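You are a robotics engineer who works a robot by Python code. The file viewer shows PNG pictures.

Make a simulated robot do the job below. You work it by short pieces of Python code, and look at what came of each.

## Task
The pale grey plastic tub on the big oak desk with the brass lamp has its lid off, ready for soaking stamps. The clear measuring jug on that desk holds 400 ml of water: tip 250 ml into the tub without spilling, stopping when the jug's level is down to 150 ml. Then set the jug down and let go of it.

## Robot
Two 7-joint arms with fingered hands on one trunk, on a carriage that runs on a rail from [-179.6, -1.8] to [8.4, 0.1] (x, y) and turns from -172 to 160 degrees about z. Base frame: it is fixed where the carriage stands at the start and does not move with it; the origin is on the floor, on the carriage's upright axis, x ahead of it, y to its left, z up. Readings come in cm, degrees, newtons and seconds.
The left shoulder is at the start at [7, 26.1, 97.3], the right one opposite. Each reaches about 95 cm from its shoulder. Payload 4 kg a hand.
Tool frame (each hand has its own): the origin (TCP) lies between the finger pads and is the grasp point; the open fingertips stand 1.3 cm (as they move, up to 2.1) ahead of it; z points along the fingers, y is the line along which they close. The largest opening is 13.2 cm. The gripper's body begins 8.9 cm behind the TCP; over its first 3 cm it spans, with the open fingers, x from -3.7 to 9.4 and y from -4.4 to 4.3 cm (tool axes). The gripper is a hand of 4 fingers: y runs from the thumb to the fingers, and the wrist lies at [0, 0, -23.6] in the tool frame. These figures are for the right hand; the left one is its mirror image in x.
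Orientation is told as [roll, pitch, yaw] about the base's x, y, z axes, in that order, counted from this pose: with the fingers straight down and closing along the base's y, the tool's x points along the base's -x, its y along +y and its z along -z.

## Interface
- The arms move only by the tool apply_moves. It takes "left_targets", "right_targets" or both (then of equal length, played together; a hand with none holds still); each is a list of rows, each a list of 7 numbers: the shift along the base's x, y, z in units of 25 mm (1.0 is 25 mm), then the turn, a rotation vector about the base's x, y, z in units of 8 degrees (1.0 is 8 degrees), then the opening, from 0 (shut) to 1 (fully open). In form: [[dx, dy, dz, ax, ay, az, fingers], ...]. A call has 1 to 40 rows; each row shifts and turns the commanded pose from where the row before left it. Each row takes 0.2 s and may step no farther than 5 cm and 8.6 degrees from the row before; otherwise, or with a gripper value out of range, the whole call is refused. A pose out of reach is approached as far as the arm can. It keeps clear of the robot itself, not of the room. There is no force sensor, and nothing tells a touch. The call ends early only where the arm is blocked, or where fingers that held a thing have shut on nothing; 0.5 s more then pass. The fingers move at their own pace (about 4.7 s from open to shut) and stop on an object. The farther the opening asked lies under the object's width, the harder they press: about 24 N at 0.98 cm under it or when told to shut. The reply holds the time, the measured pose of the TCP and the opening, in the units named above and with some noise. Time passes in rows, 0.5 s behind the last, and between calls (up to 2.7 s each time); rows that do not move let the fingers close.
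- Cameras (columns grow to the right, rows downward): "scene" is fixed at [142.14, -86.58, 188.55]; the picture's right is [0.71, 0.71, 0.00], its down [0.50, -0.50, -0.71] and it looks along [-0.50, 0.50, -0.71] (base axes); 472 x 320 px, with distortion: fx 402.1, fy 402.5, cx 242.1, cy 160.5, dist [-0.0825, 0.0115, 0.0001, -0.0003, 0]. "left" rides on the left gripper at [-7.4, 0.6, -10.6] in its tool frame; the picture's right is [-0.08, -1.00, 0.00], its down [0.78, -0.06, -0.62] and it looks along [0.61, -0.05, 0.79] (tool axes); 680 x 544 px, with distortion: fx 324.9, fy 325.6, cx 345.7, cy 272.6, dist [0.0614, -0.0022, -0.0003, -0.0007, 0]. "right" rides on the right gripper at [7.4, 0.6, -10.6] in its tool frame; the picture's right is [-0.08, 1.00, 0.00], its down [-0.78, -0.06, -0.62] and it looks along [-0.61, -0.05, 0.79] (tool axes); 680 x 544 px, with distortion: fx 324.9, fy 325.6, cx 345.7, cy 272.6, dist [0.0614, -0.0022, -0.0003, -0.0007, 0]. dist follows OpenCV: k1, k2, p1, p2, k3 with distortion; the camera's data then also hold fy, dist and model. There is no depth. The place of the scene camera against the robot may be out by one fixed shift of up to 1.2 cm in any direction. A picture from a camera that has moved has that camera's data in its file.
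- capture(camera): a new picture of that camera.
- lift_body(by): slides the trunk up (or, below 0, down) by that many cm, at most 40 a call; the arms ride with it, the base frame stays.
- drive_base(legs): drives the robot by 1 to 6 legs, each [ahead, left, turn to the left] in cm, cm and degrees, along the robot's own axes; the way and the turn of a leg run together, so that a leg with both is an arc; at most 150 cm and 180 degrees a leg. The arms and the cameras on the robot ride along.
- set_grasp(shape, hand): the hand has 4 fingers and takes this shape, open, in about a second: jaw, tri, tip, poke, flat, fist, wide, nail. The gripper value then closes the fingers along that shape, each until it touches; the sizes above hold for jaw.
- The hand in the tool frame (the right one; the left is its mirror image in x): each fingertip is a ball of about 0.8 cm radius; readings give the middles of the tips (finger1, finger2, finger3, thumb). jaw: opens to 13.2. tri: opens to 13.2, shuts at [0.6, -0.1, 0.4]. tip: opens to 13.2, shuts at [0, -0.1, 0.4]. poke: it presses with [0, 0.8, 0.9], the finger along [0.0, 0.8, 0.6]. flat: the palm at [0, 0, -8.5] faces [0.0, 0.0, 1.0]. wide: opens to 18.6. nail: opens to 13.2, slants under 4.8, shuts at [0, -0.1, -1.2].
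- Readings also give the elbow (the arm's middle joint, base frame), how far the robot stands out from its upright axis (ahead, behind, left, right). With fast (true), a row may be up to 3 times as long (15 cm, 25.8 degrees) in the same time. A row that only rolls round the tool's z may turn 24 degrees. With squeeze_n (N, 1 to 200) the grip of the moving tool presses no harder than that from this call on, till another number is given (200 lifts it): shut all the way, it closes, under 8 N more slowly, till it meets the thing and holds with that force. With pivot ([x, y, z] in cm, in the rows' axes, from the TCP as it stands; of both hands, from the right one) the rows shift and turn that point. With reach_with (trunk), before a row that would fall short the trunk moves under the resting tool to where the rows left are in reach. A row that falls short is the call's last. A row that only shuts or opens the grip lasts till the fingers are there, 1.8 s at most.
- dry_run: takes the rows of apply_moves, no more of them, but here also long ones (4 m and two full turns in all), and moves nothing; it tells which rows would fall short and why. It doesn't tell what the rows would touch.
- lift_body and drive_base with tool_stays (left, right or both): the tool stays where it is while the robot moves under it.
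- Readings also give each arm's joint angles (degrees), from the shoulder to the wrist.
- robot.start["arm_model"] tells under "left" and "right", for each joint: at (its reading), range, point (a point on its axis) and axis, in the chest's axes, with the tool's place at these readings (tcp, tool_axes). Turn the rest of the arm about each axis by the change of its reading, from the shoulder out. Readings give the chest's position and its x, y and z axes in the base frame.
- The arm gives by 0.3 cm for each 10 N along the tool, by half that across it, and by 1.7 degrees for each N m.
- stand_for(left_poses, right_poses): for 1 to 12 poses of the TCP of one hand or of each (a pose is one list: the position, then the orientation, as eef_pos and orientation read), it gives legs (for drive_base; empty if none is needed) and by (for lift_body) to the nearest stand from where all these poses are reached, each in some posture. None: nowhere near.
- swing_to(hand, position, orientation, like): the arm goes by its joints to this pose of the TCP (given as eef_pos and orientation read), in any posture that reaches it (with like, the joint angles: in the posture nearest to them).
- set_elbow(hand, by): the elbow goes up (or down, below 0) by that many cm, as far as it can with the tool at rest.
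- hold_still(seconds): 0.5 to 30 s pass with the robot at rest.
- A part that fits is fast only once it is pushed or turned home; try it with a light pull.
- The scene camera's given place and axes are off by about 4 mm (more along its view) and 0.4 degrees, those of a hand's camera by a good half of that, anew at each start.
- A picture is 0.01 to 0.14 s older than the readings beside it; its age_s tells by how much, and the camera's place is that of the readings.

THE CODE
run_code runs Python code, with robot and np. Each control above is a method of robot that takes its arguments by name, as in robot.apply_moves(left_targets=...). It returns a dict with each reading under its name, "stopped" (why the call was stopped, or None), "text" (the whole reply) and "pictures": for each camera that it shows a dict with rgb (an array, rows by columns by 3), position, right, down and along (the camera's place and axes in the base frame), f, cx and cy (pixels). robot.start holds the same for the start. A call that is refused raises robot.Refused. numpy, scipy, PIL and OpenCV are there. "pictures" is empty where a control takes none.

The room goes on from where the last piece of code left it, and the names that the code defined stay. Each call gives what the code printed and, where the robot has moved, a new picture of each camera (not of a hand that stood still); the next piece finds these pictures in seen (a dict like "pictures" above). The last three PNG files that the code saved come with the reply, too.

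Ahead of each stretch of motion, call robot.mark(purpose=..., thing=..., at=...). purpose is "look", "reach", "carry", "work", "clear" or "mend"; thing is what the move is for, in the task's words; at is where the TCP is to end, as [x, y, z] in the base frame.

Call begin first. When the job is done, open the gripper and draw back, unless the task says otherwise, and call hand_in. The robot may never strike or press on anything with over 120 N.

Request:
begin()

```text
The code runs in /workdir/runs/start0.
time_s: 0.0
left_eef_pos: [65.71, 14.76, 109.92]
left_orientation: [0.0, -0.1, 0.0]
left_gripper_width: 13.17
left_shape: jaw
left_fingertips: [[-2.32, 7.36, 0.51], [0.02, 7.45, 0.53], [2.35, 7.34, 0.48], [0.02, -7.59, 0.43]]
left_joint angles: [125.6, 3.0, -122.7, 17.8, -50.7, 115.2, -76.6]
left_elbow: [38.1, 25.45, 117.87]
right_eef_pos: [44.09, -33.16, 117.8]
right_orientation: [-0.1, -0.1, 0.0]
right_gripper_width: 13.19
right_shape: jaw
right_fingertips: [[2.31, 7.39, 0.51], [-0.06, 7.44, 0.48], [-2.33, 7.35, 0.51], [0.04, -7.47, 0.38]]
right_joint angles: [-11.0, 146.7, 29.4, 73.4, -36.6, 109.1, 104.4]
right_elbow: [15.74, -45.34, 128.23]
trunk travel left (down, up): [-45.0, 49.0]
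robot x, y, heading: [0.23, 0.04, -0.0]
stands out: [75.7, 200.7, 33.4, 53.3]
chest position: [-0.07, 0.01, 97.29]
chest axes: [[1.0, 0.0, 0.0], [0.0, 1.0, 0.0], [0.0, 0.0, 1.0]]
at 0 s; pictures: scene, right, left
```

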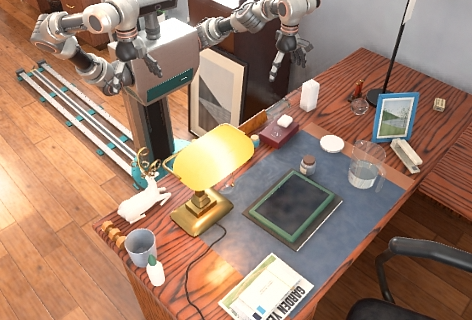

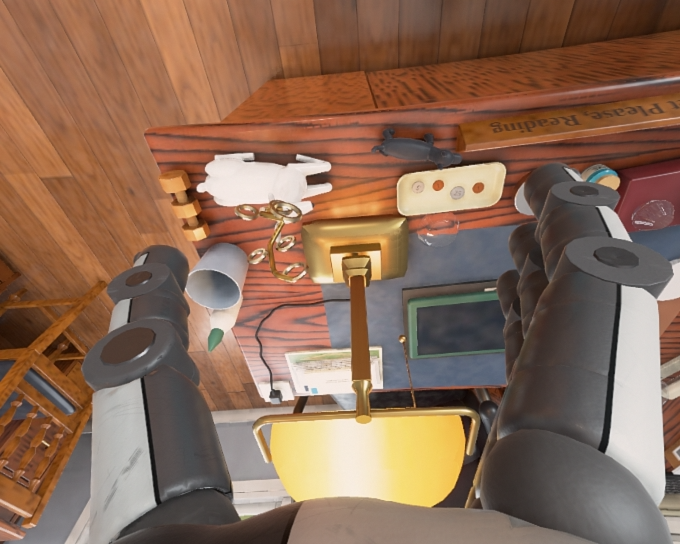

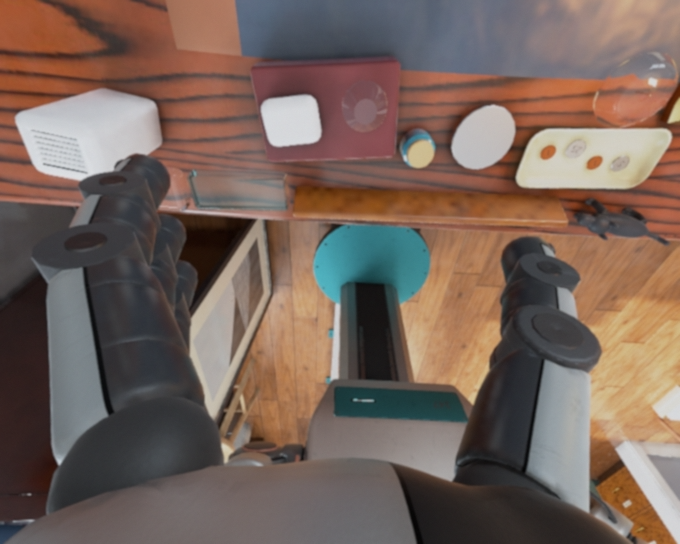

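```python
import numpy as np, cv2
from PIL import Image
print(robot.start.keys())
print(robot.start['arm_model'])
for k,v in robot.start['pictures'].items():
    print(k,{a:b for a,b in v.items() if a!='rgb'})
im=robot.start['pictures']['scene']['rgb']
Image.fromarray(im).resize((472*3,960),Image.LANCZOS).save('s.png')
Image.fromarray(im[70:250,230:450]).resize((220*6,180*6),Image.BICUBIC).save('s2.png')
print([x for x in dir(robot) if not x.startswith('_')])
```

```text
dict_keys(['stopped', 'text', 'time_s', 'left_eef_pos', 'left_orientation', 'left_gripper_width', 'left_shape', 'left_fingertips', 'left_joint angles', 'left_elbow', 'right_eef_pos', 'right_orientation', 'right_gripper_width', 'right_shape', 'right_fingertips', 'right_joint angles', 'right_elbow', 'trunk travel left (down, up)', 'robot x, y, heading', 'stands out', 'chest position', 'chest axes', 'pictures', 'arm_model'])
{'left': {'at': [125.61, 2.95, -122.72, 17.85, -50.71, 115.16, -76.63], 'range': [[-66.0, 170.0], [-23.0, 147.0], [-147.0, 147.0], [2.0, 144.0], [-164.0, 164.0], [-115.0, 115.0], [-172.0, 172.0]], 'point': [[7.0, 18.79, 0.0], [7.0, 26.1, 0.0], [16.08, 26.68, 6.5], [38.35, 25.39, 20.37], [47.39, 25.74, 26.67], [65.67, 14.76, 36.26], [65.68, 14.75, 30.76]], 'axis': [[0.0, -1.0, 0.0], [-0.5823, 0.0, 0.813], [-0.8119, -0.0515, -0.5815], [0.4672, 0.5399, -0.7002], [-0.8801, 0.2084, -0.4266], [0.2306, 0.9731, -0.0002], [-0.0015, 0.0006, 1.0]], 'slides': [False, False, False, False, False, False, False], 'tcp': [65.71, 14.74, 12.62], 'tool_axes': [[-1.0, -0.0007, -0.0015], [-0.0007, 1.0, -0.0006], [0.0015, -0.0006, -1.0]]}, 'right': {'at': [-11.04, 146.68, 29.36, 73.38, -36.63, 109.14, 104.45], 'range': [[-66.0, 170.0], [-23.0, 147.0], [-147.0, 147.0], [2.0, 144.0], [-164.0, 164.0], [-115.0,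 115.0], [-172.0, 172.0]], 'point': [[7.0, -18.79, 0.0], [7.0, -26.1, 0.0], [8.79, -32.25, 9.17], [15.8, -45.29, 30.86], [25.14, -44.82, 36.71], [44.08, -33.25, 44.08], [44.08, -33.25, 38.58]], 'axis': [[0.0, -1.0, 0.0], [-0.9815, 0.0, 0.1914], [0.1599, -0.5494, 0.8201], [-0.3896, 0.7282, 0.5638], [0.9148, 0.2355, 0.3281], [-0.2494, 0.9684, 0.0002], [0.0002, 0.0002, -1.0]], 'slides': [False, False, False, False, False, False, False], 'tcp': [44.09, -33.25, 20.44], 'tool_axes': [[-1.0, 0.0001, -0.0002], [0.0001, 1.0, 0.0002], [0.0002, 0.0002, -1.0]]}}
scene {'position': array([142.14, -86.58, 188.55]), 'right': array([0.7071, 0.7071, 0.    ]), 'down': array([ 0.5014, -0.5014, -0.7051]), 'along': array([-0.4986,  0.4986, -0.7091]), 'f': 402.1, 'cx': 242.1, 'cy': 160.5, 'fy': 402.5, 'dist': array([-0.0825,  0.0115,  0.0001, -0.0003,  0.    ]), 'model': 'radial', 'age_s': 0.118}
right {'position': array([ 36.73, -32.71, 128.3 ]), 'right': array([ 0.0796,  0.9968, -0.0014]), 'down': array([ 0.7846, -0.0618,  0.6169]), 'along': array([ 0.6148, -0.0502, -0.787 ]), 'f': 324.9, 'cx': 345.7, 'cy': 272.6, 'fy': 325.6, 'dist': array([ 0.0614, -0.0022, -0.0003, -0.0007,  0.    ]), 'model': 'radial', 'age_s': 0.099}
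left {'position': array([ 73.08,  15.29, 120.49]), 'right': array([ 7.900e-02, -9.968e-01,  1.000e-04]), 'down': array([-0.7858, -0.0622,  0.6152]), 'along': array([-0.6133, -0.0488, -0.7883]), 'f': 324.9, 'cx': 345.7, 'cy': 272.6, 'fy': 325.6, 'dist': array([ 0.0614, -0.0022, -0.0003, -0.0007,  0.    ]), 'model': 'radial', 'age_s': 0.093}
['Refused', 'start']
at 0 s; pictures: s.png, s2.png
```

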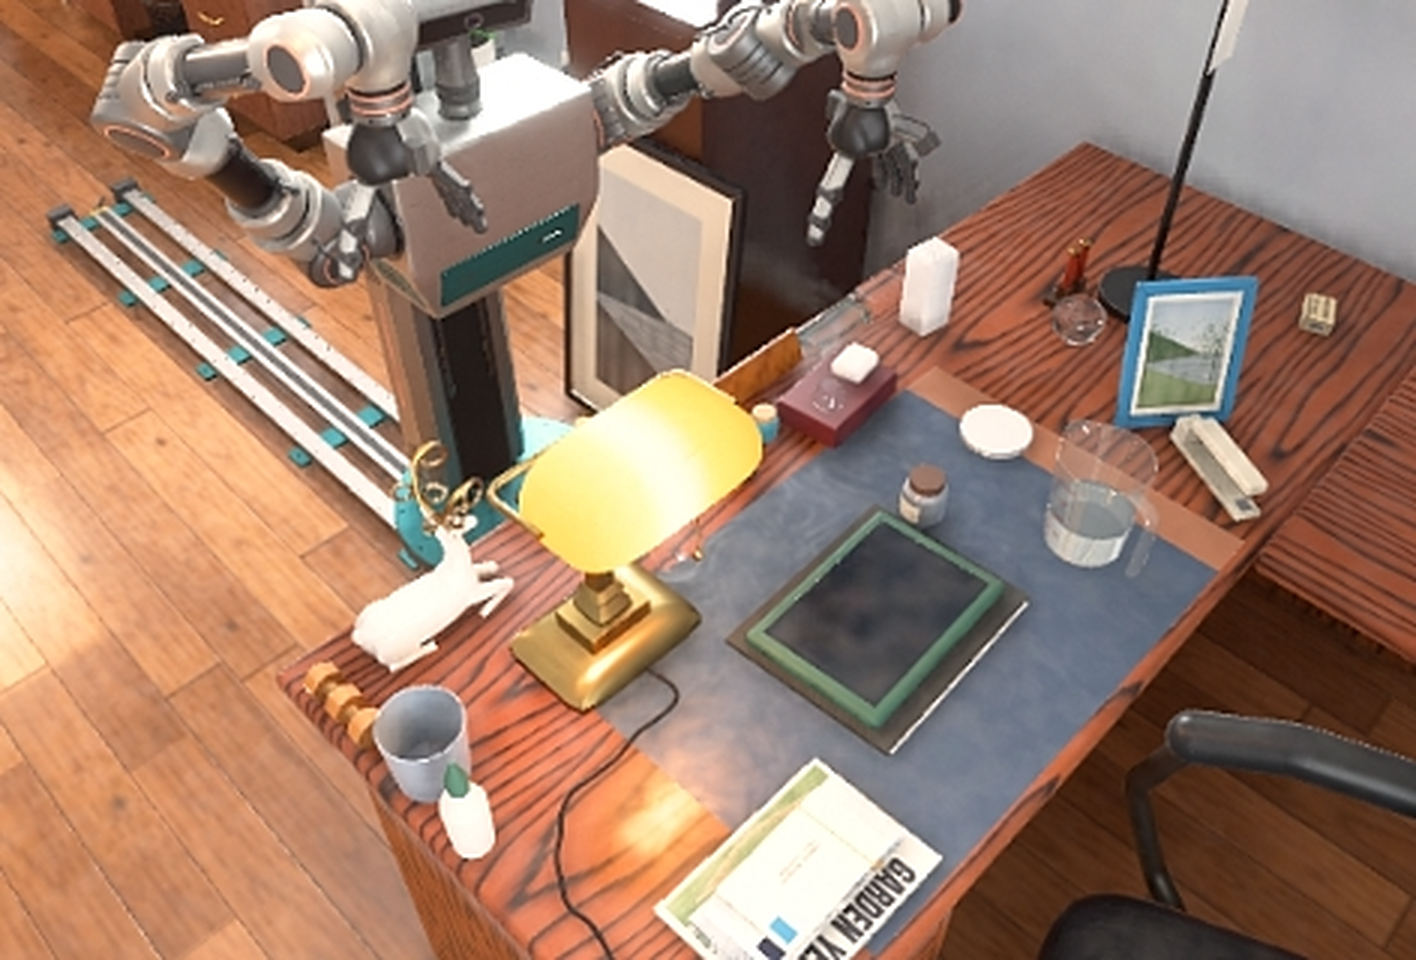

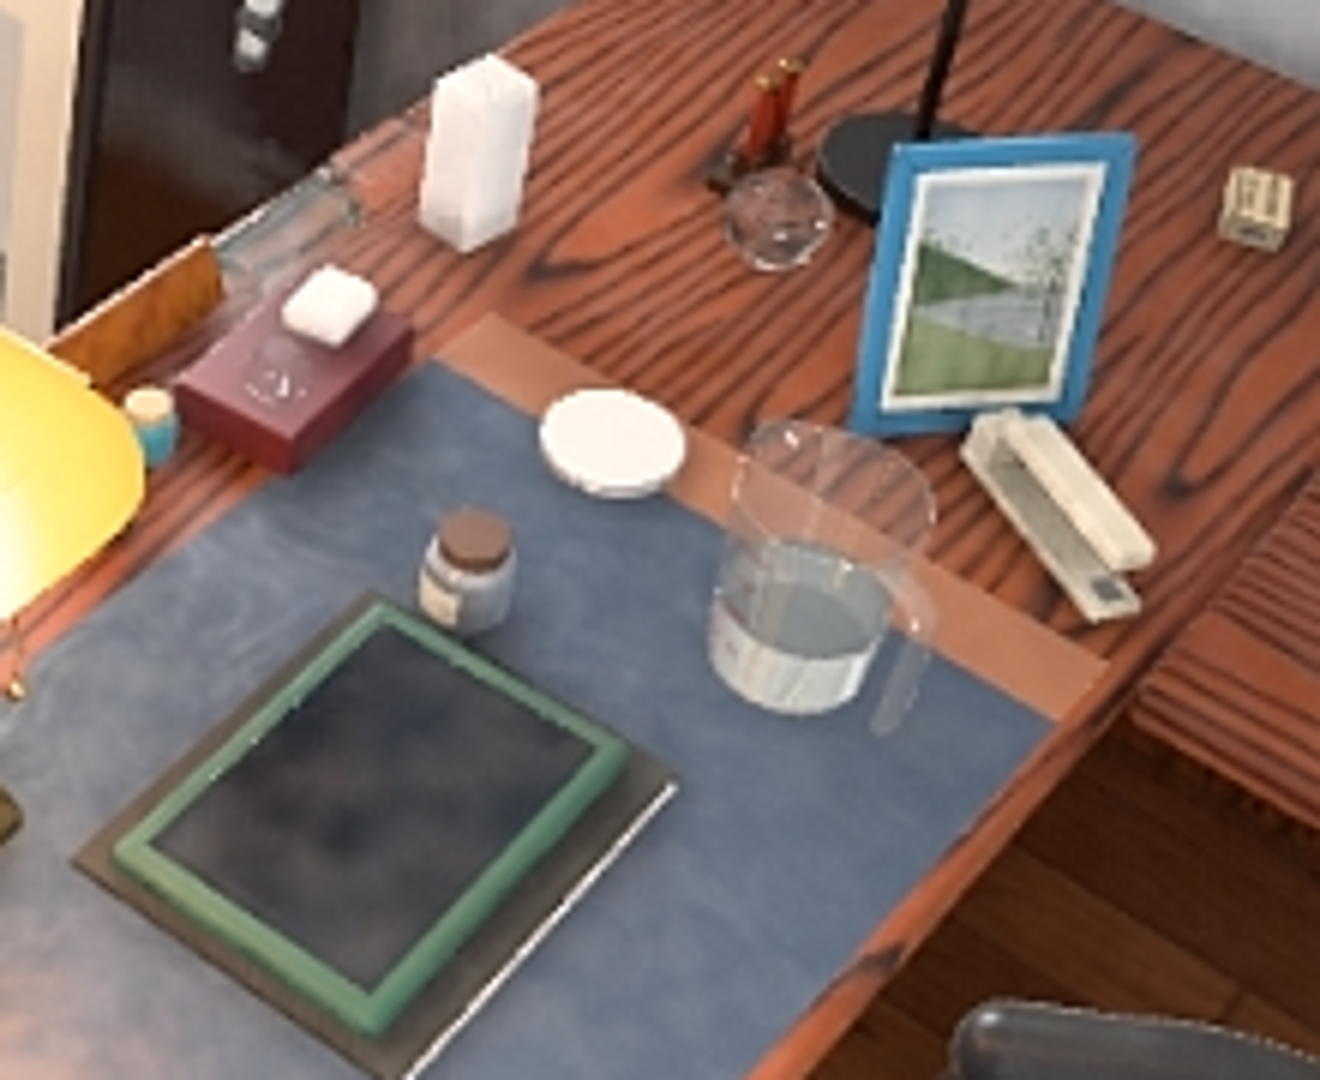

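```python
P0=robot.start['pictures']
def crop(im,x0,y0,x1,y1,s,name):
    Image.fromarray(im[y0:y1,x0:x1]).resize((int((x1-x0)*s),int((y1-y0)*s)),Image.BICUBIC).save(name)
crop(P0['right']['rgb'],130,120,430,420,4,'a.png')
crop(P0['left']['rgb'],380,20,680,260,4,'b.png')
crop(P0['right']['rgb'],380,100,680,380,4,'c.png')
```

```text
at 0 s; pictures: a.png, b.png, c.png
```

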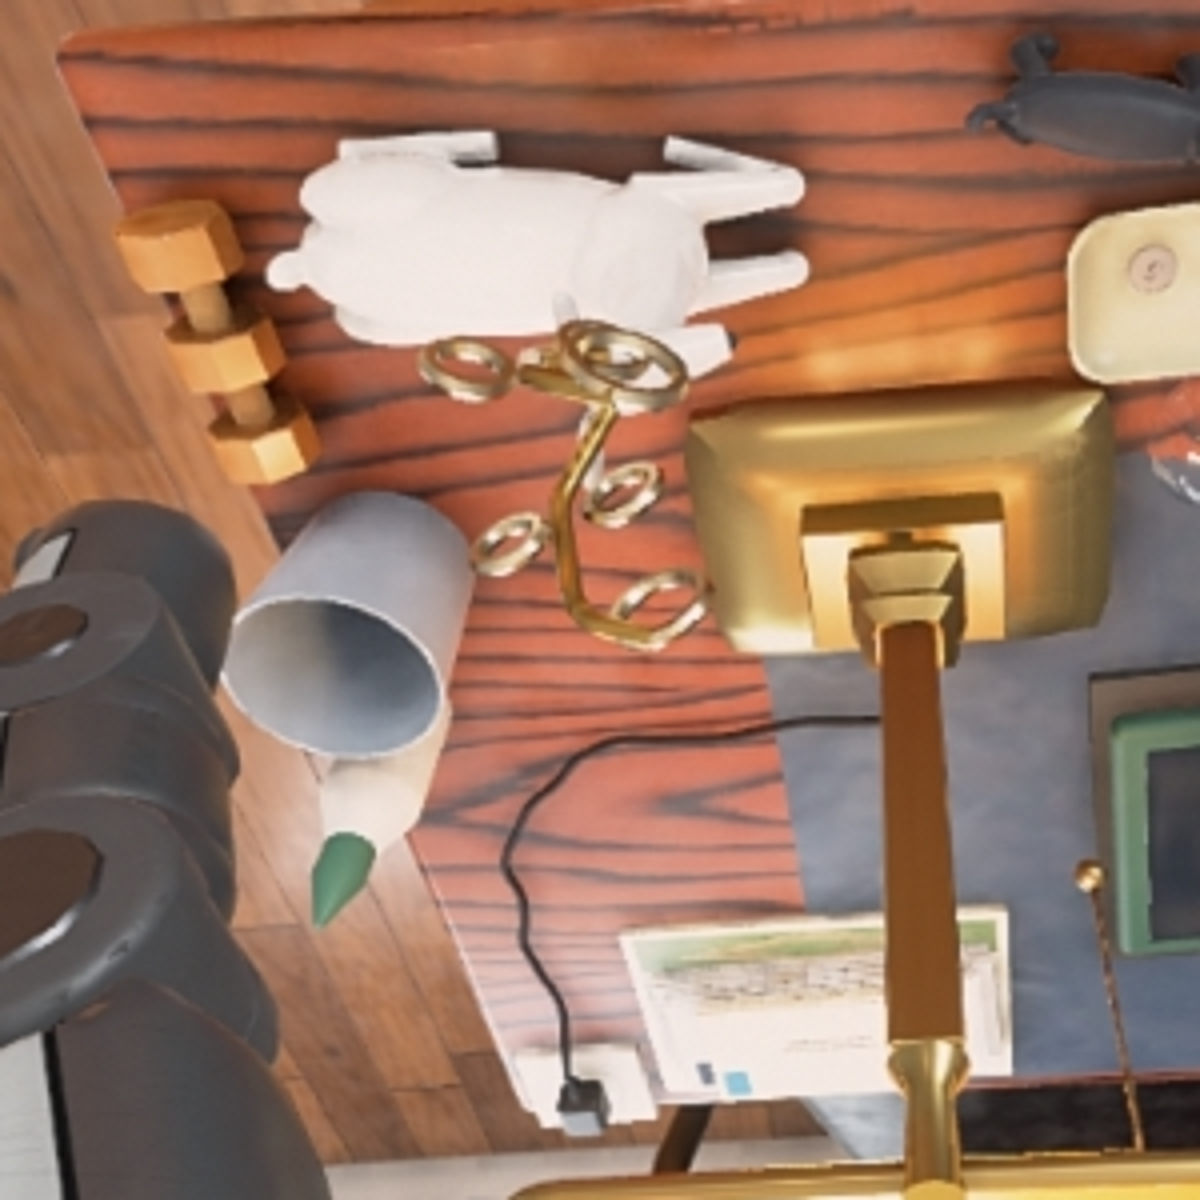

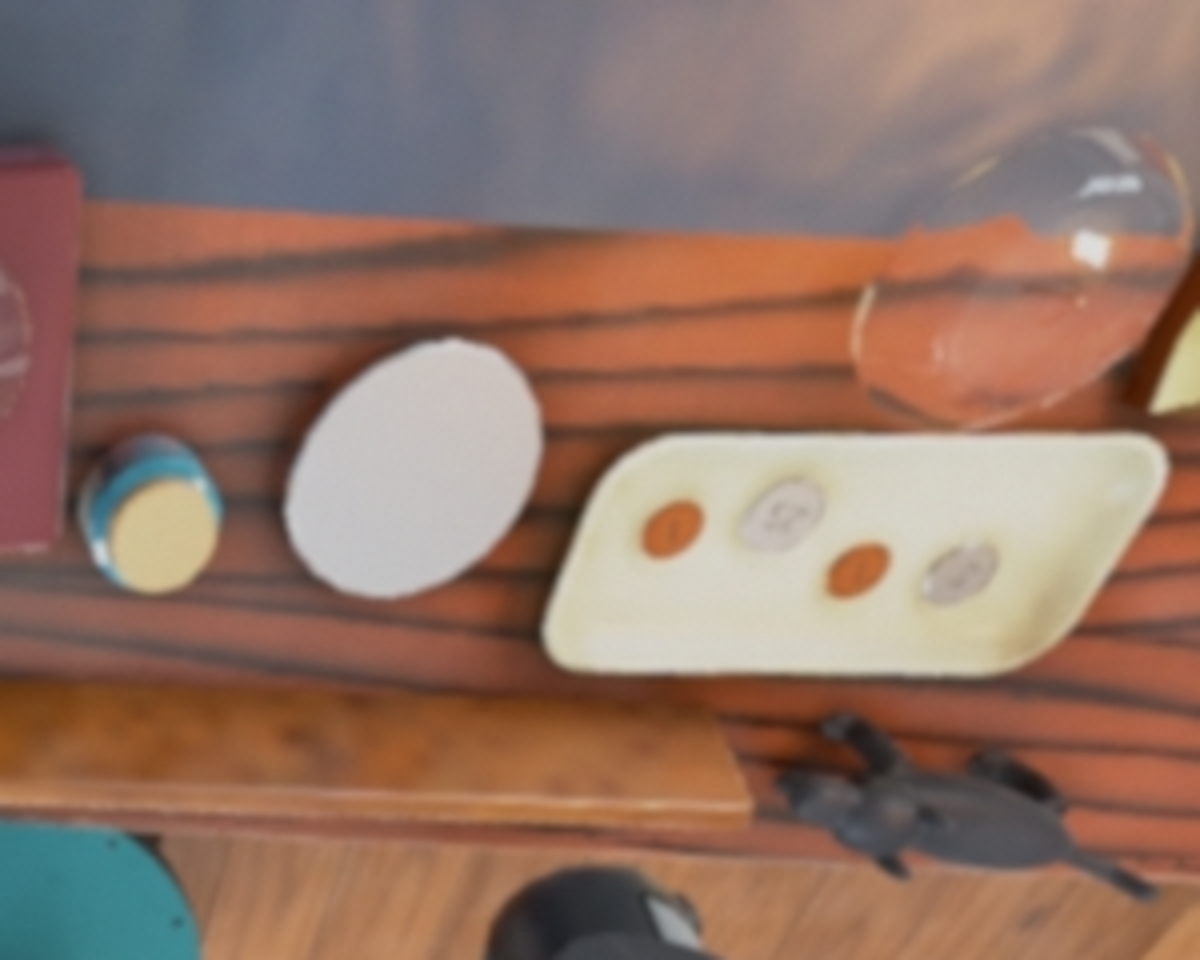

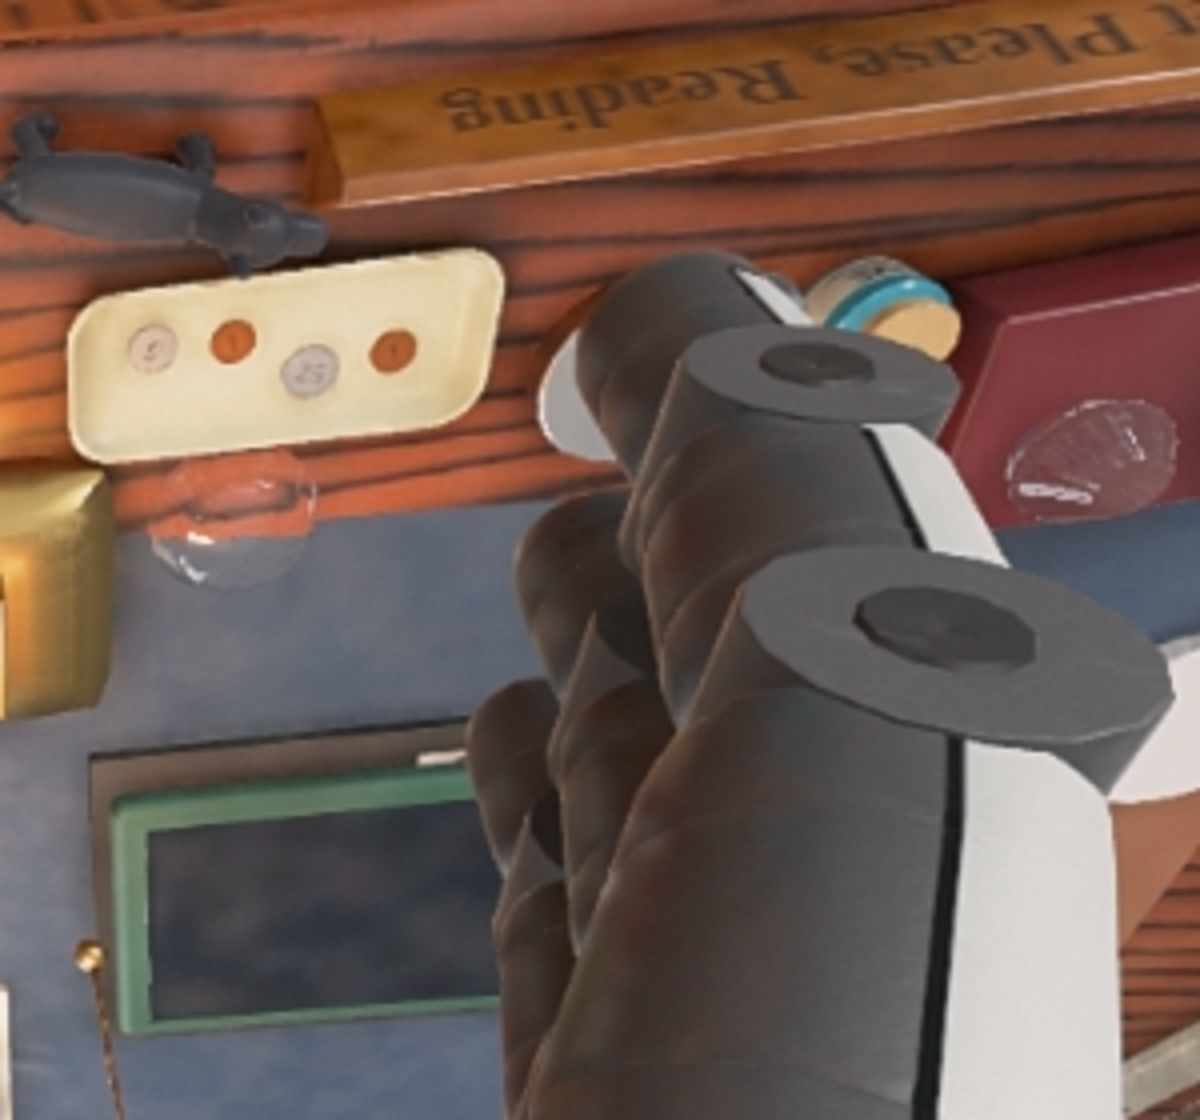

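```python
from scipy.spatial.transform import Rotation as Rot
from scipy.optimize import least_squares
np.set_printoptions(precision=2,suppress=True,linewidth=150)
def K(c): return np.array([[c['f'],0,c['cx']],[0,c['fy'],c['cy']],[0,0,1.]])
def Rc(c):
    M=np.array([c['right'],c['down'],c['along']],float)
    u,s,vt=np.linalg.svd(M); return u@vt
def ray(c,uv):
    p=cv2.undistortPointsIter(np.array([[uv]],float),K(c),np.array(c['dist'],float),None,None,(3,50,1e-9))[0,0]
    d=Rc(c).T@np.array([p[0],p[1],1]); return np.array(c['position'],float),d/np.linalg.norm(d)
def proj(c,P):
    P=np.atleast_2d(np.array(P,float)); q=(P-c['position'])@Rc(c).T
    return cv2.projectPoints(q,np.zeros(3),np.zeros(3),K(c),np.array(c['dist'],float))[0][:,0]
def onz(c,uv,z):
    o,d=ray(c,uv); return o+d*(z-o[2])/d[2]
def tri(*obs):
    A=np.zeros((3,3));b=np.zeros(3);rs=[ray(c,uv) for c,uv in obs]
    for o,d in rs:
        M=np.eye(3)-np.outer(d,d);A+=M;b+=M@o
    p=np.linalg.solve(A,b)
    return p,[round(float(np.linalg.norm(np.cross(p-o,d))),2) for o,d in rs]
S,R0,L0=P0['scene'],P0['right'],P0['left']
def z3(u,v): return ((u+.5)/3-.5,(v+.5)/3-.5)
def za(u,v): return (130+(u+.5)/4-.5,120+(v+.5)/4-.5)
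def zs(u,v): return (230+(u+.5)/6-.5,70+(v+.5)/6-.5)
print('desk corner',tri((S,z3(277,675)),(R0,za(58,48))))
print('tub rim ctr',tri((S,z3(420,724)),(R0,za(332,675))))
print('glue tip',tri((S,z3(452,762)),(R0,za(319,924))))
print('paper corner',tri((S,z3(817,759)),(R0,za(1008,906))),tri((S,z3(655,909)),(R0,za(620,933))))
print('blotter corner',tri((S,zs(490,312)),(L0,(176,49))),tri((S,zs(432,358)),(L0,(241,56))))
print('tablet',tri((S,z3(727,638)),(R0,za(1090,674))))
print('chain ball',tri((S,z3(698,555)),(R0,za(1090,877))))
print('antler',tri((S,z3(430,453)),(R0,za(625,365))),tri((S,z3(430,453)),(R0,za(465,368))))
```

```text
desk corner (array([ 48.44, -65.26,  75.1 ]), [0.89, 0.89])
tub rim ctr (array([ 72.03, -59.66,  84.85]), [0.76, 0.76])
glue tip (array([ 81.54, -61.43,  90.65]), [0.74, 0.74])
paper corner (array([ 99.83, -29.79,  76.74]), [0.77, 0.77]) (array([100.31, -53.7 ,  76.97]), [0.77, 0.77])
blotter corner (array([67.1 , 33.46, 74.49]), [1.07, 1.07]) (array([67.15, 26.52, 74.05]), [0.99, 0.99])
tablet (array([ 81.56, -25.25,  76.84]), [0.7, 0.7])
chain ball (array([ 79.56, -27.49,  91.79]), [0.87, 0.87])
antler (array([ 51.9 , -41.27,  97.1 ]), [1.02, 1.02]) (array([ 52.01, -43.4 ,  98.16]), [0.85, 0.85])
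at 0 s; pictures: none, as the robot has not moved
```

```python
def Rtool(o):
    return Rot.from_euler('xyz',o,degrees=True).as_matrix()@np.diag([-1,1,-1.])
st=robot.start
from PIL import ImageDraw
im=Image.fromarray(S['rgb']).resize((472*4,320*4),Image.BICUBIC);d=ImageDraw.Draw(im)
for h in ['left','right']:
    R=Rtool(st[h+'_orientation']);p=np.array(st[h+'_eef_pos'])
    for t in st[h+'_fingertips']+[[0,0,-23.6]]:
        u=(proj(S,p+R@np.array(t))[0]+.5)*4-.5
        d.ellipse([u[0]-4,u[1]-4,u[0]+4,u[1]+4],outline=(0,255,0))
im.crop((300,0,1400,500)).save('a.png')
def topdown(c,z,x0=30,x1=135,y0=-80,y1=100,s=7):
    xs=np.arange(x1,x0,-1/s);ys=np.arange(y1,y0,-1/s)
    X,Y=np.meshgrid(xs,ys,indexing='ij')
    P=np.stack([X,Y,np.full_like(X,z)],-1).reshape(-1,3)
    uv=proj(c,P).reshape(X.shape+(2,)).astype(np.float32)
    bad=(((P-c['position'])@c['along'])<1).reshape(X.shape); uv[bad]=-10
    o=cv2.remap(c['rgb'],uv[...,0],uv[...,1],cv2.INTER_CUBIC)
    im=Image.fromarray(o);d=ImageDraw.Draw(im)
    for x in range(int(np.ceil(x0/10))*10,int(x1),10):
        d.line([0,(x1-x)*s,im.size[0],(x1-x)*s],fill=(0,255,0));d.text((2,(x1-x)*s),str(x))
    for y in range(int(np.ceil(y0/10))*10,int(y1),10):
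        d.line([(y1-y)*s,0,(y1-y)*s,im.size[1]],fill=(0,255,0));d.text(((y1-y)*s+2,2),str(y))
    return im
topdown(S,75).save('b.png')
print(onz(S,zs(790,662),75))
```

```text
[101.96  18.11  75.  ]
at 0 s; pictures: a.png, b.png
```

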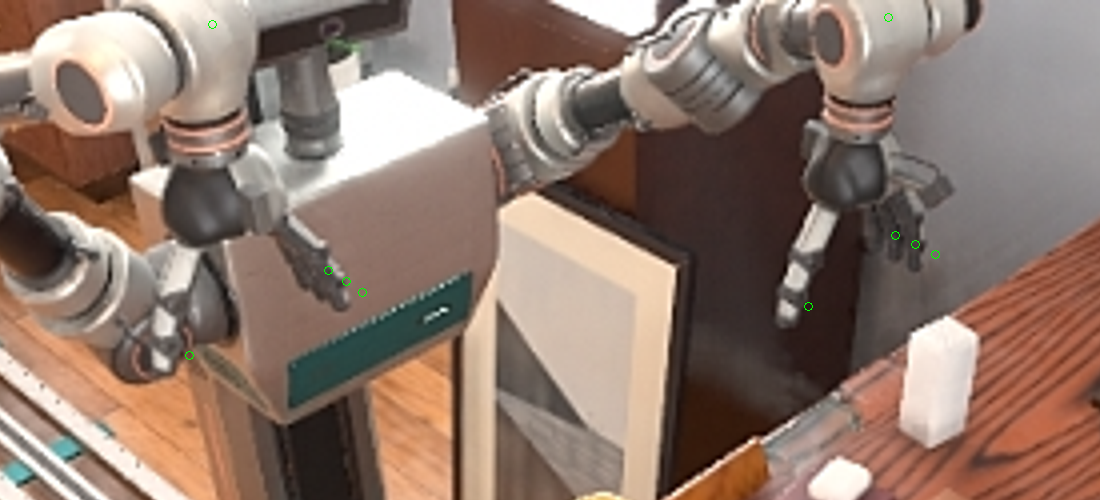

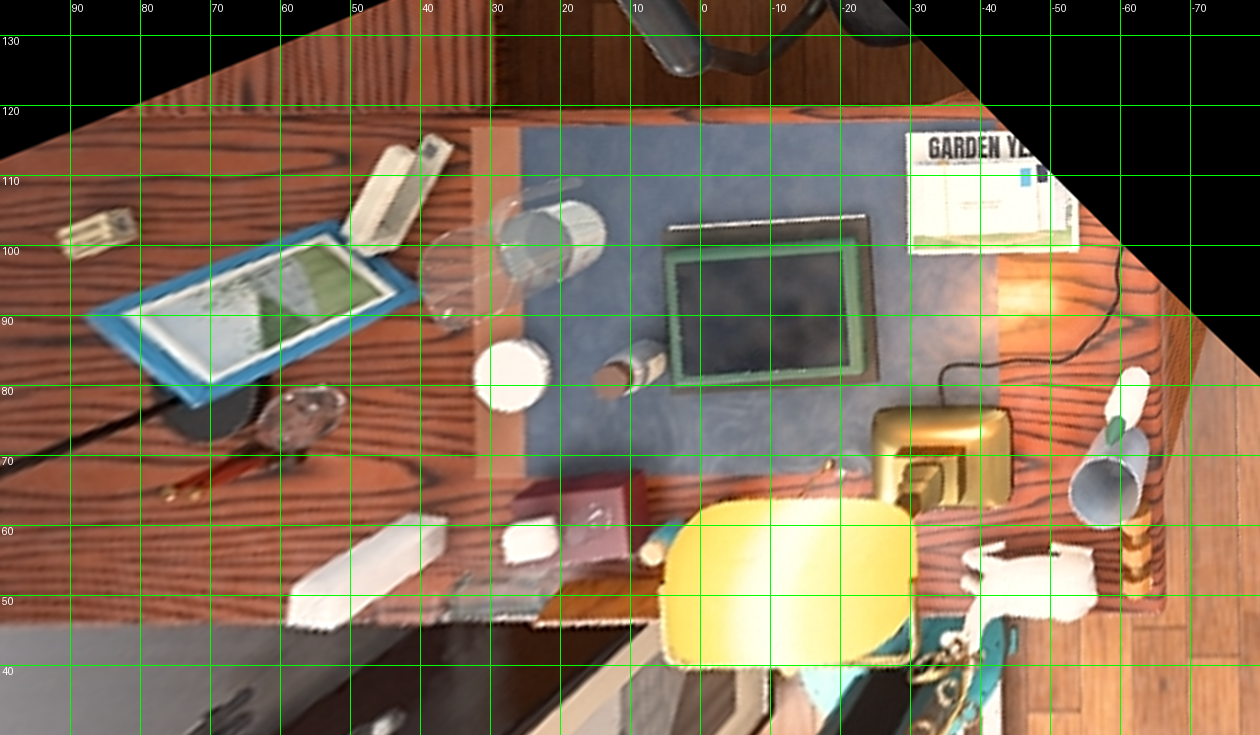

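```python
def cap(cam,n=1):
    ps=[robot.capture(camera=cam)['pictures'][cam] for i in range(n)]
    c=dict(ps[-1]); c['rgb']=np.mean([p['rgb'] for p in ps],0).round().astype(np.uint8)
    for k in ['position','right','down','along']: c[k]=np.mean([p[k] for p in ps],0)
    return c
Sa=cap('scene',6)
crop(Sa['rgb'],335,130,400,200,16,'a.png')
crop(Sa['rgb'],85,110,275,295,6,'b.png')
crop(Sa['rgb'],90,30,320,110,6,'c.png')
```

```text
at 0 s; pictures: a.png, b.png, c.png
```

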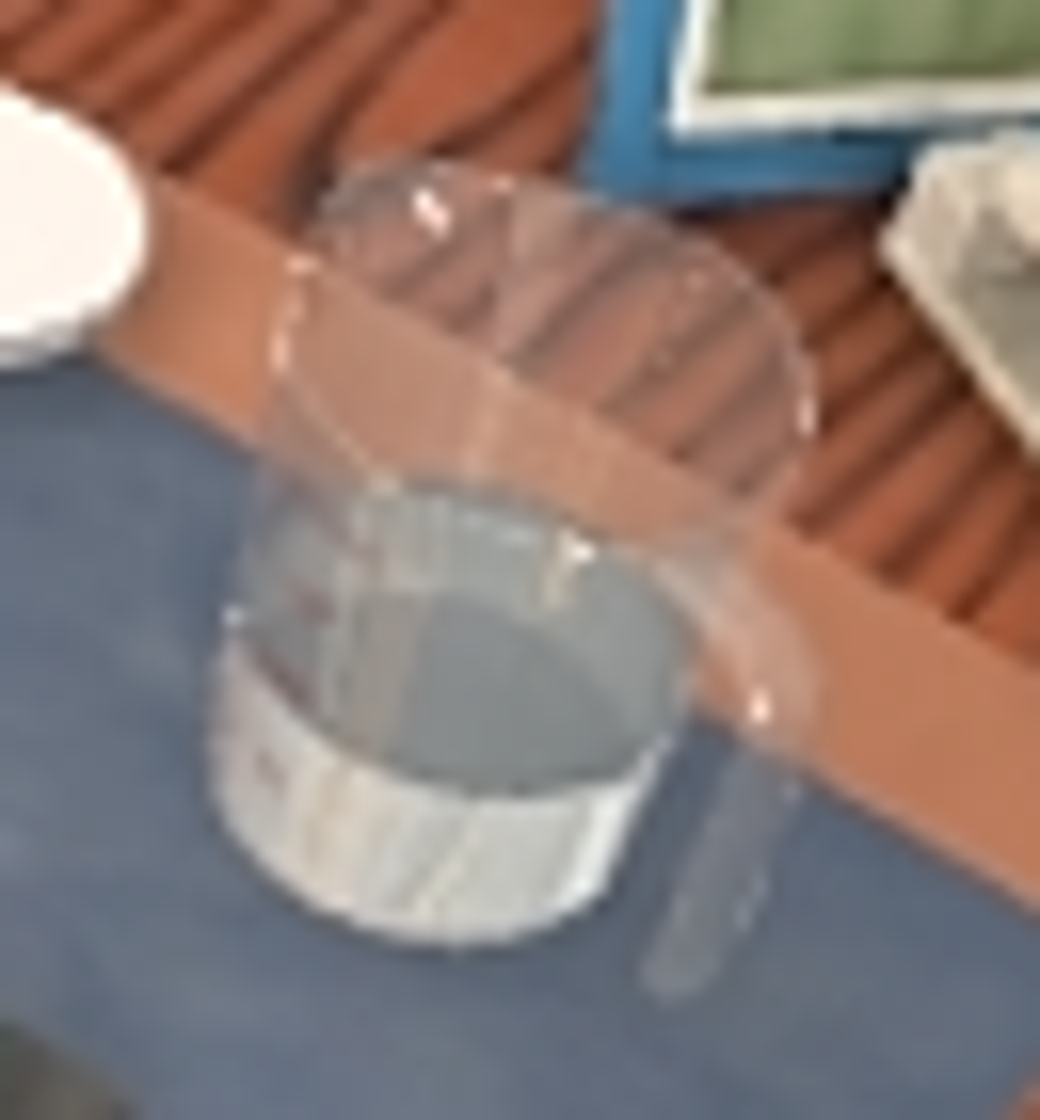

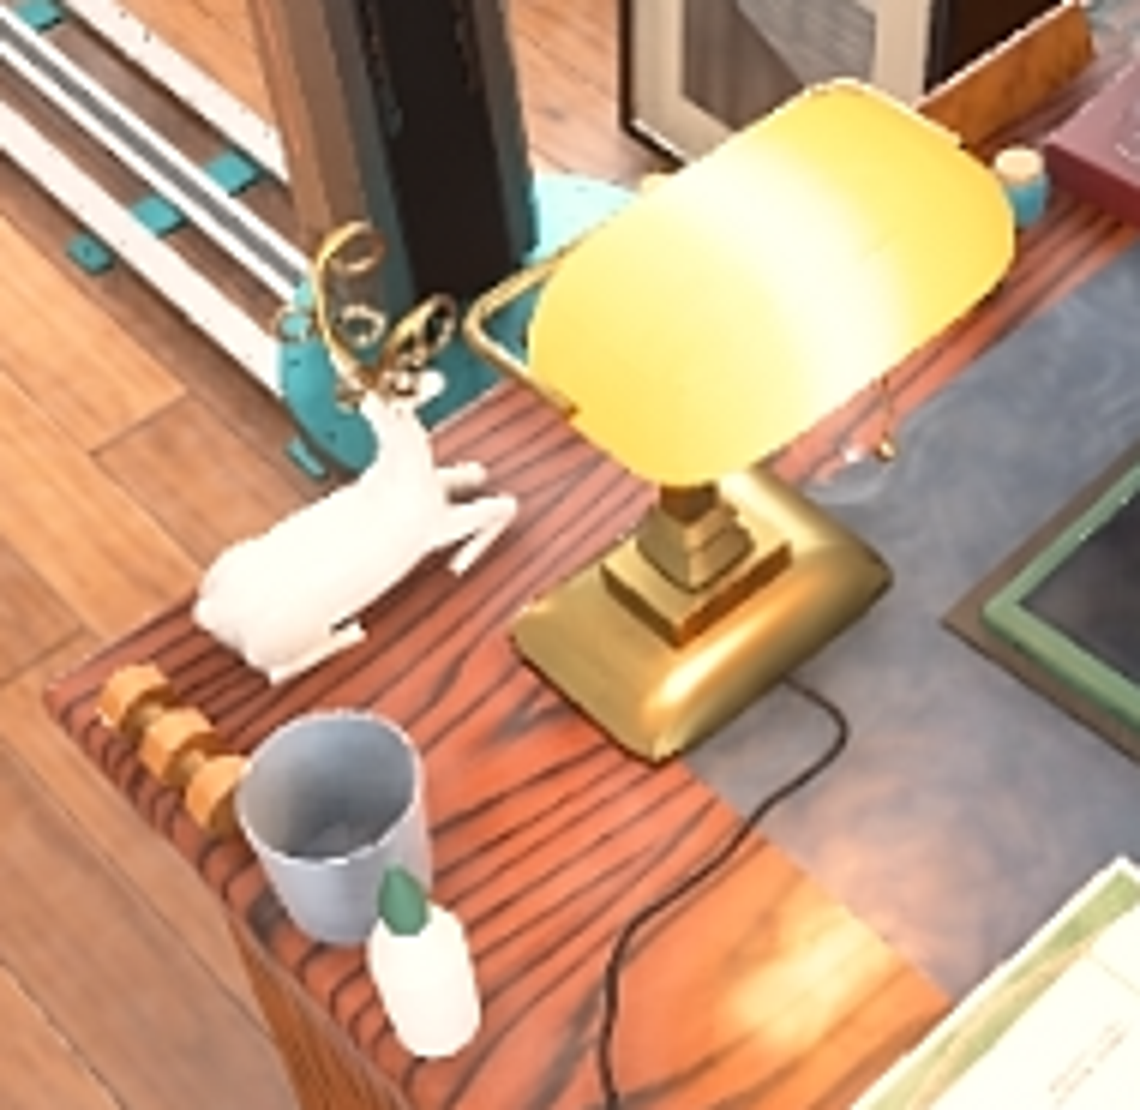

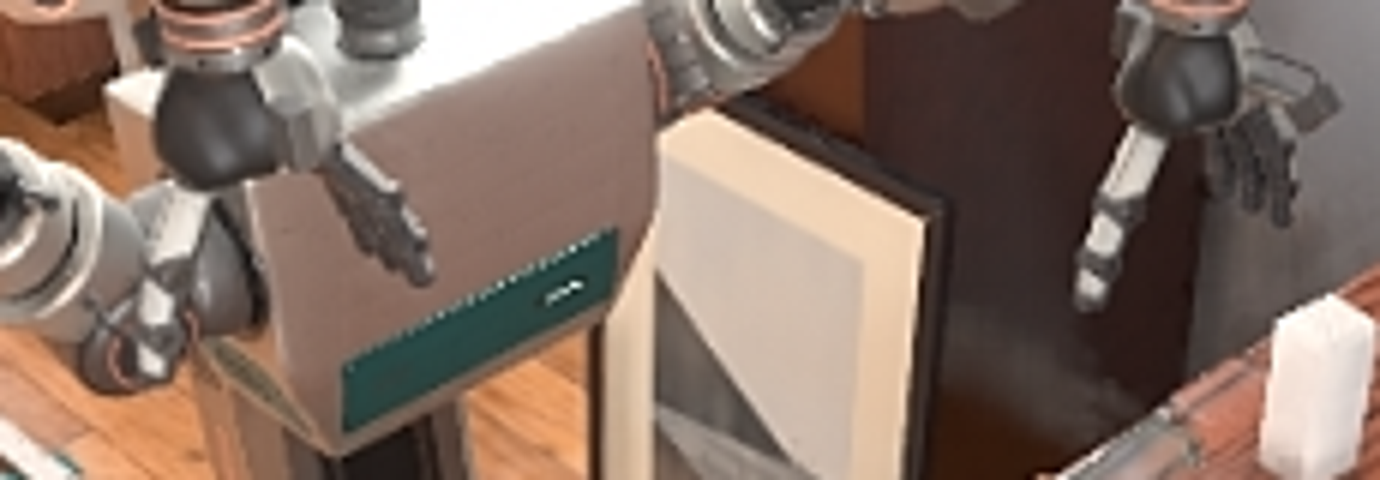

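```python
def zc(x0,y0,s): return lambda u,v:(x0+(u+.5)/s-.5,y0+(v+.5)/s-.5)
fc=zc(90,30,6); fb=zc(85,110,6); fa=zc(335,130,16)
def adj(c,x):
    c=dict(c); M=Rot.from_rotvec(np.radians(x[3:6])).as_matrix()
    R=Rc(c)@M.T
    c['position']=np.array(c['position'])+x[:3]; c['right'],c['down'],c['along']=R
    return c
def tipw(st,h,i): return np.array(st[h+'_eef_pos'])+Rtool(st[h+'_orientation'])@np.array(st[h+'_fingertips'][i])
known=[(tipw(st,'left',3),fc(1090,297)),(tipw(st,'left',0),fc(1282,213)),(tipw(st,'left',1),fc(1255,197)),(tipw(st,'right',3),fc(155,370)),(tipw(st,'right',2),fc(423,270))]
cor=[(R0,za(58,48),fb(45,690)),(R0,za(332,675),fb(330,786)),(R0,za(319,924),fb(392,868)),(R0,za(1008,906),z3(817,759)),(R0,za(620,933),z3(655,909)),(L0,(176,49),zs(490,312)),(L0,(241,56),zs(432,358)),(R0,za(1090,674),fb(943,622)),(R0,za(1090,877),fb(886,451))]
def res(x):
    c=adj(Sa,x); r=list(x[:3]/0.8)+list(x[3:]/0.3)
    for P,uv in known: r+=list((proj(c,P)[0]-uv)/0.7)
    for h,a,b in cor:
        p,_=tri((c,b),(h,a)); r+=list((proj(c,p)[0]-b)/0.7)
    return r
o=least_squares(res,np.zeros(6)); xs_=o.x; print(xs_,o.fun)
Sc=adj(Sa,xs_)
for h,a,b in cor: print(tri((Sc,b),(h,a)))
print('frame bend',tri((Sc,fb(470,325)),(R0,(256,425))),'post top',tri((Sc,fb(655,180)),(R0,(363,420))))
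print('antler',tri((Sc,fb(352,250)),(R0,za(625,365))),tri((Sc,fb(430,320)),(R0,za(660,605))))
print('frame end',onz(Sc,fb(570,410),110),onz(Sc,fb(955,142),110),onz(Sc,fb(700,485),107),onz(Sc,fb(1005,270),107))
```

```text
[ 0.3   0.92  0.17  0.19 -0.01 -0.37] [ 0.37  1.15  0.21  0.65 -0.04 -1.22  0.59 -1.09  0.05 -0.03 -0.39  0.3   1.07 -0.37 -0.53  0.69  0.25  0.02 -0.4   0.06 -0.09  0.02 -0.29  0.22
 -0.3   0.13  0.12 -0.01  0.08  0.   -0.3   0.22  0.01 -0.01]
(array([ 48.67, -64.  ,  75.88]), [0.06, 0.06])
(array([ 72.02, -58.61,  85.27]), [0.08, 0.08])
(array([ 81.64, -60.61,  90.81]), [0.02, 0.02])
(array([100.32, -29.  ,  76.82]), [0.08, 0.08])
(array([100.53, -52.9 ,  77.15]), [0.07, 0.07])
(array([67.98, 33.7 , 75.7 ]), [0.04, 0.04])
(array([68.07, 26.75, 75.51]), [0.02, 0.02])
(array([ 82.16, -24.47,  76.66]), [0.09, 0.09])
(array([ 80.11, -26.67,  91.83]), [0.0, 0.0])
frame bend (array([ 72.35, -45.65, 109.56]), [0.08, 0.08]) post top (array([ 71.35, -33.53, 110.1 ]), [0.09, 0.09])
antler (array([ 52.24, -40.36,  97.27]), [0.06, 0.06]) (array([ 59.97, -40.76,  97.59]), [0.04, 0.04])
frame end [ 80.14 -45.91 110.  ] [ 79.66 -21.09 110.  ] [ 85.42 -43.17 107.  ] [ 85.59 -23.64 107.  ]
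at 0 s; pictures: none, as the robot has not moved
```

```python
ZD=76.0
rim=[(280,350),(300,410),(380,485),(480,530),(575,550),(700,545),(770,500),(808,420),(790,330),(720,255),(620,205)]
wat=[(235,620),(270,695),(350,755),(480,795),(600,785),(660,745),(690,670),(640,570),(540,505),(420,482),(300,520)]
bas=[(212,780),(260,870),(350,925),(450,945),(550,925),(605,885)]
def cres(c,pts,cx,cy,z,r): return [np.hypot(*(onz(c,p,z)[:2]-[cx,cy]))-r for p in pts]
f=lambda x:cres(Sc,[fa(*p) for p in rim],x[0],x[1],x[2],x[3])+cres(Sc,[fa(*p) for p in wat],x[0],x[1],x[4],x[5])+cres(Sc,[fa(*p) for p in bas],x[0],x[1],ZD+.5,x[6])
o=least_squares(f,[102,18,90,5.5,81,5,4.7]);print(o.x,o.fun)
J=o.x
print('spout',onz(Sc,fa(355,175),J[2]),'handle root',onz(Sc,fa(700,570),J[2]-1),'handle tip',[onz(Sc,fa(675,975),z) for z in (78,79,80,81)],'bend',[onz(Sc,fa(780,700),z) for z in (87,88,89)])
trim=[fb(*p) for p in [(238,800),(255,840),(300,860),(350,853),(400,820),(421,775),(400,728),(350,712),(295,722),(255,755)]]
trimR=[za(*p) for p in [(221,660),(245,612),(290,597),(350,608),(410,645),(442,695),(425,738),(370,757),(300,745),(245,707)]]
tb=[fb(*p) for p in [(295,922),(320,940),(350,942)]];tbR=[za(*p) for p in [(330,503),(380,491),(430,505),(465,540)]]
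f=lambda x:cres(Sc,trim,*x[:4])+cres(R0,trimR,*x[:4])+cres(Sc,tb,x[0],x[1],x[5],x[4])+cres(R0,tbR,x[0],x[1],x[5],x[4])
o=least_squares(f,[72,-58,85,4.5,4,76]);print(o.x,o.fun);T=o.x
print('ink',onz(Sc,zs(462,600),76),[onz(Sc,zs(476,535),z) for z in (81,82,83)])
```

```text
[102.78  18.99  90.55   5.92  81.76   5.12   4.89] [ 0.03  0.13  0.04 -0.08 -0.06  0.11 -0.07 -0.17 -0.02  0.05  0.03  0.14  0.09 -0.08 -0.12  0.02  0.04  0.12  0.06  0.02 -0.05 -0.24 -0.06  0.03
  0.   -0.01 -0.03  0.06]
spout [96.25 21.25 90.55] handle root [108.31  16.81  89.55] handle tip [array([110.8 ,  16.93,  78.  ]), array([111.09,  16.01,  79.  ]), array([111.37,  15.08,  80.  ]), array([111.66,  14.15,  81.  ])] bend [array([110.82,  17.19,  87.  ]), array([111.13,  16.18,  88.  ]), array([111.44,  15.17,  89.  ])]
[ 72.13 -58.59  85.58   4.51   4.    76.69] [ 0.06  0.08  0.02 -0.09 -0.02  0.15  0.14 -0.07 -0.02 -0.05 -0.    0.11  0.13 -0.13 -0.27  0.04  0.12  0.02 -0.09 -0.15  0.04  0.06 -0.11 -0.03
  0.03  0.08 -0.08]
ink [84.83  8.77 76.  ] [array([84.47,  9.73, 81.  ]), array([85.01,  8.84, 82.  ]), array([85.55,  7.96, 83.  ])]
at 0 s; pictures: none, as the robot has not moved
```

```python
def toolcam(c,st,h='right'):
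    R=Rtool(st[h+'_orientation']);p=np.array(st[h+'_eef_pos']);c=dict(c)
    c['position']=R.T@(c['position']-p)
    for k in ['right','down','along']: c[k]=R.T@c[k]
    return c
CT=toolcam(R0,st);print({k:v for k,v in CT.items() if k!='rgb'})
def onx(c,uv,x):
    o,d=ray(c,uv);return o+d*(x-o[0])/d[0]
for uv in [(617,257),(584,191)]: print('f',onx(CT,uv,3.3),onx(CT,uv,3.5))
for uv in [(128,346),(138,279)]: print('t',onx(CT,uv,1.0),onx(CT,uv,1.2))
for uv in [(187,262),(186,300),(189,330),(198,380),(212,420),(232,490)]: print('thumb inner',onx(CT,uv,0))
for uv in [(524,185),(537,220),(551,280),(525,340),(500,430)]: print('finger inner',onx(CT,uv,2.3))
print(proj(CT,st['right_fingertips']))
print('deer tail',tri((Sc,fb(203,610)),(R0,za(283,272))),'nose',tri((Sc,fb(435,380)),(R0,za(730,340))))
print('deer back',[onz(Sc,fb(290,560),z) for z in (81,83,85)],[onz(R0,za(450,270),z) for z in (81,83,85)])
print('antler ring',tri((Sc,fb(293,326)),(R0,za(465,368))),tri((Sc,fb(352,392)),(R0,za(512,543))))
print('wood',tri((Sc,fb(135,685)),(R0,za(172,258))),tri((Sc,fb(222,775)),(R0,za(258,455))))
crop(Sa['rgb'],20,0,330,115,5,'c.png')
```

```text
{'position': array([  7.34,   0.43, -10.51]), 'right': array([-0.08,  1.  , -0.  ]), 'down': array([-0.79, -0.06, -0.62]), 'along': array([-0.61, -0.05,  0.79]), 'f': 324.9, 'cx': 345.7, 'cy': 272.6, 'fy': 325.6, 'dist': array([ 0.06, -0.  , -0.  , -0.  ,  0.  ]), 'model': 'radial', 'age_s': 0.099}
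f [ 3.3   5.2  -5.37] [ 3.5   4.96 -5.62]
f [ 3.3   6.12 -2.61] [ 3.5   5.84 -3.01]
t [ 1.   -5.71 -4.87] [ 1.2  -5.52 -5.04]
t [ 1.   -6.93 -2.01] [ 1.2  -6.69 -2.28]
thumb inner [ 0.   -6.6   0.27]
thumb inner [ 0.   -5.72 -2.06]
thumb inner [-0.   -5.06 -3.49]
thumb inner [ 0.   -4.1  -5.32]
thumb inner [ 0.   -3.34 -6.44]
thumb inner [ 0.   -2.43 -7.9 ]
finger inner [2.3  6.08 0.15]
finger inner [ 2.3   5.48 -2.17]
finger inner [ 2.3   4.63 -4.77]
finger inner [ 2.3   3.39 -6.42]
finger inner [ 2.3   2.33 -8.05]
[[560.01 176.8 ]
 [540.9  236.62]
 [522.88 281.38]
 [166.07 260.97]]
deer tail (array([ 55.24, -55.91,  82.03]), [0.05, 0.05]) nose (array([ 55.93, -38.92,  88.55]), [0.15, 0.15])
deer back [array([ 54.84, -50.06,  81.  ]), array([ 56.47, -50.72,  83.  ]), array([ 58.09, -51.38,  85.  ])] [array([ 56.01, -50.12,  81.  ]), array([ 55.2 , -49.38,  83.  ]), array([ 54.38, -48.65,  85.  ])]
antler ring (array([ 52.98, -45.25,  95.35]), [0.03, 0.03]) (array([ 59.1 , -45.64,  95.04]), [0.12, 0.12])
wood (array([ 55.28, -60.96,  79.89]), [0.07, 0.07]) (array([ 63.9 , -60.88,  80.1 ]), [0.07, 0.07])
at 0 s; pictures: c.png
```

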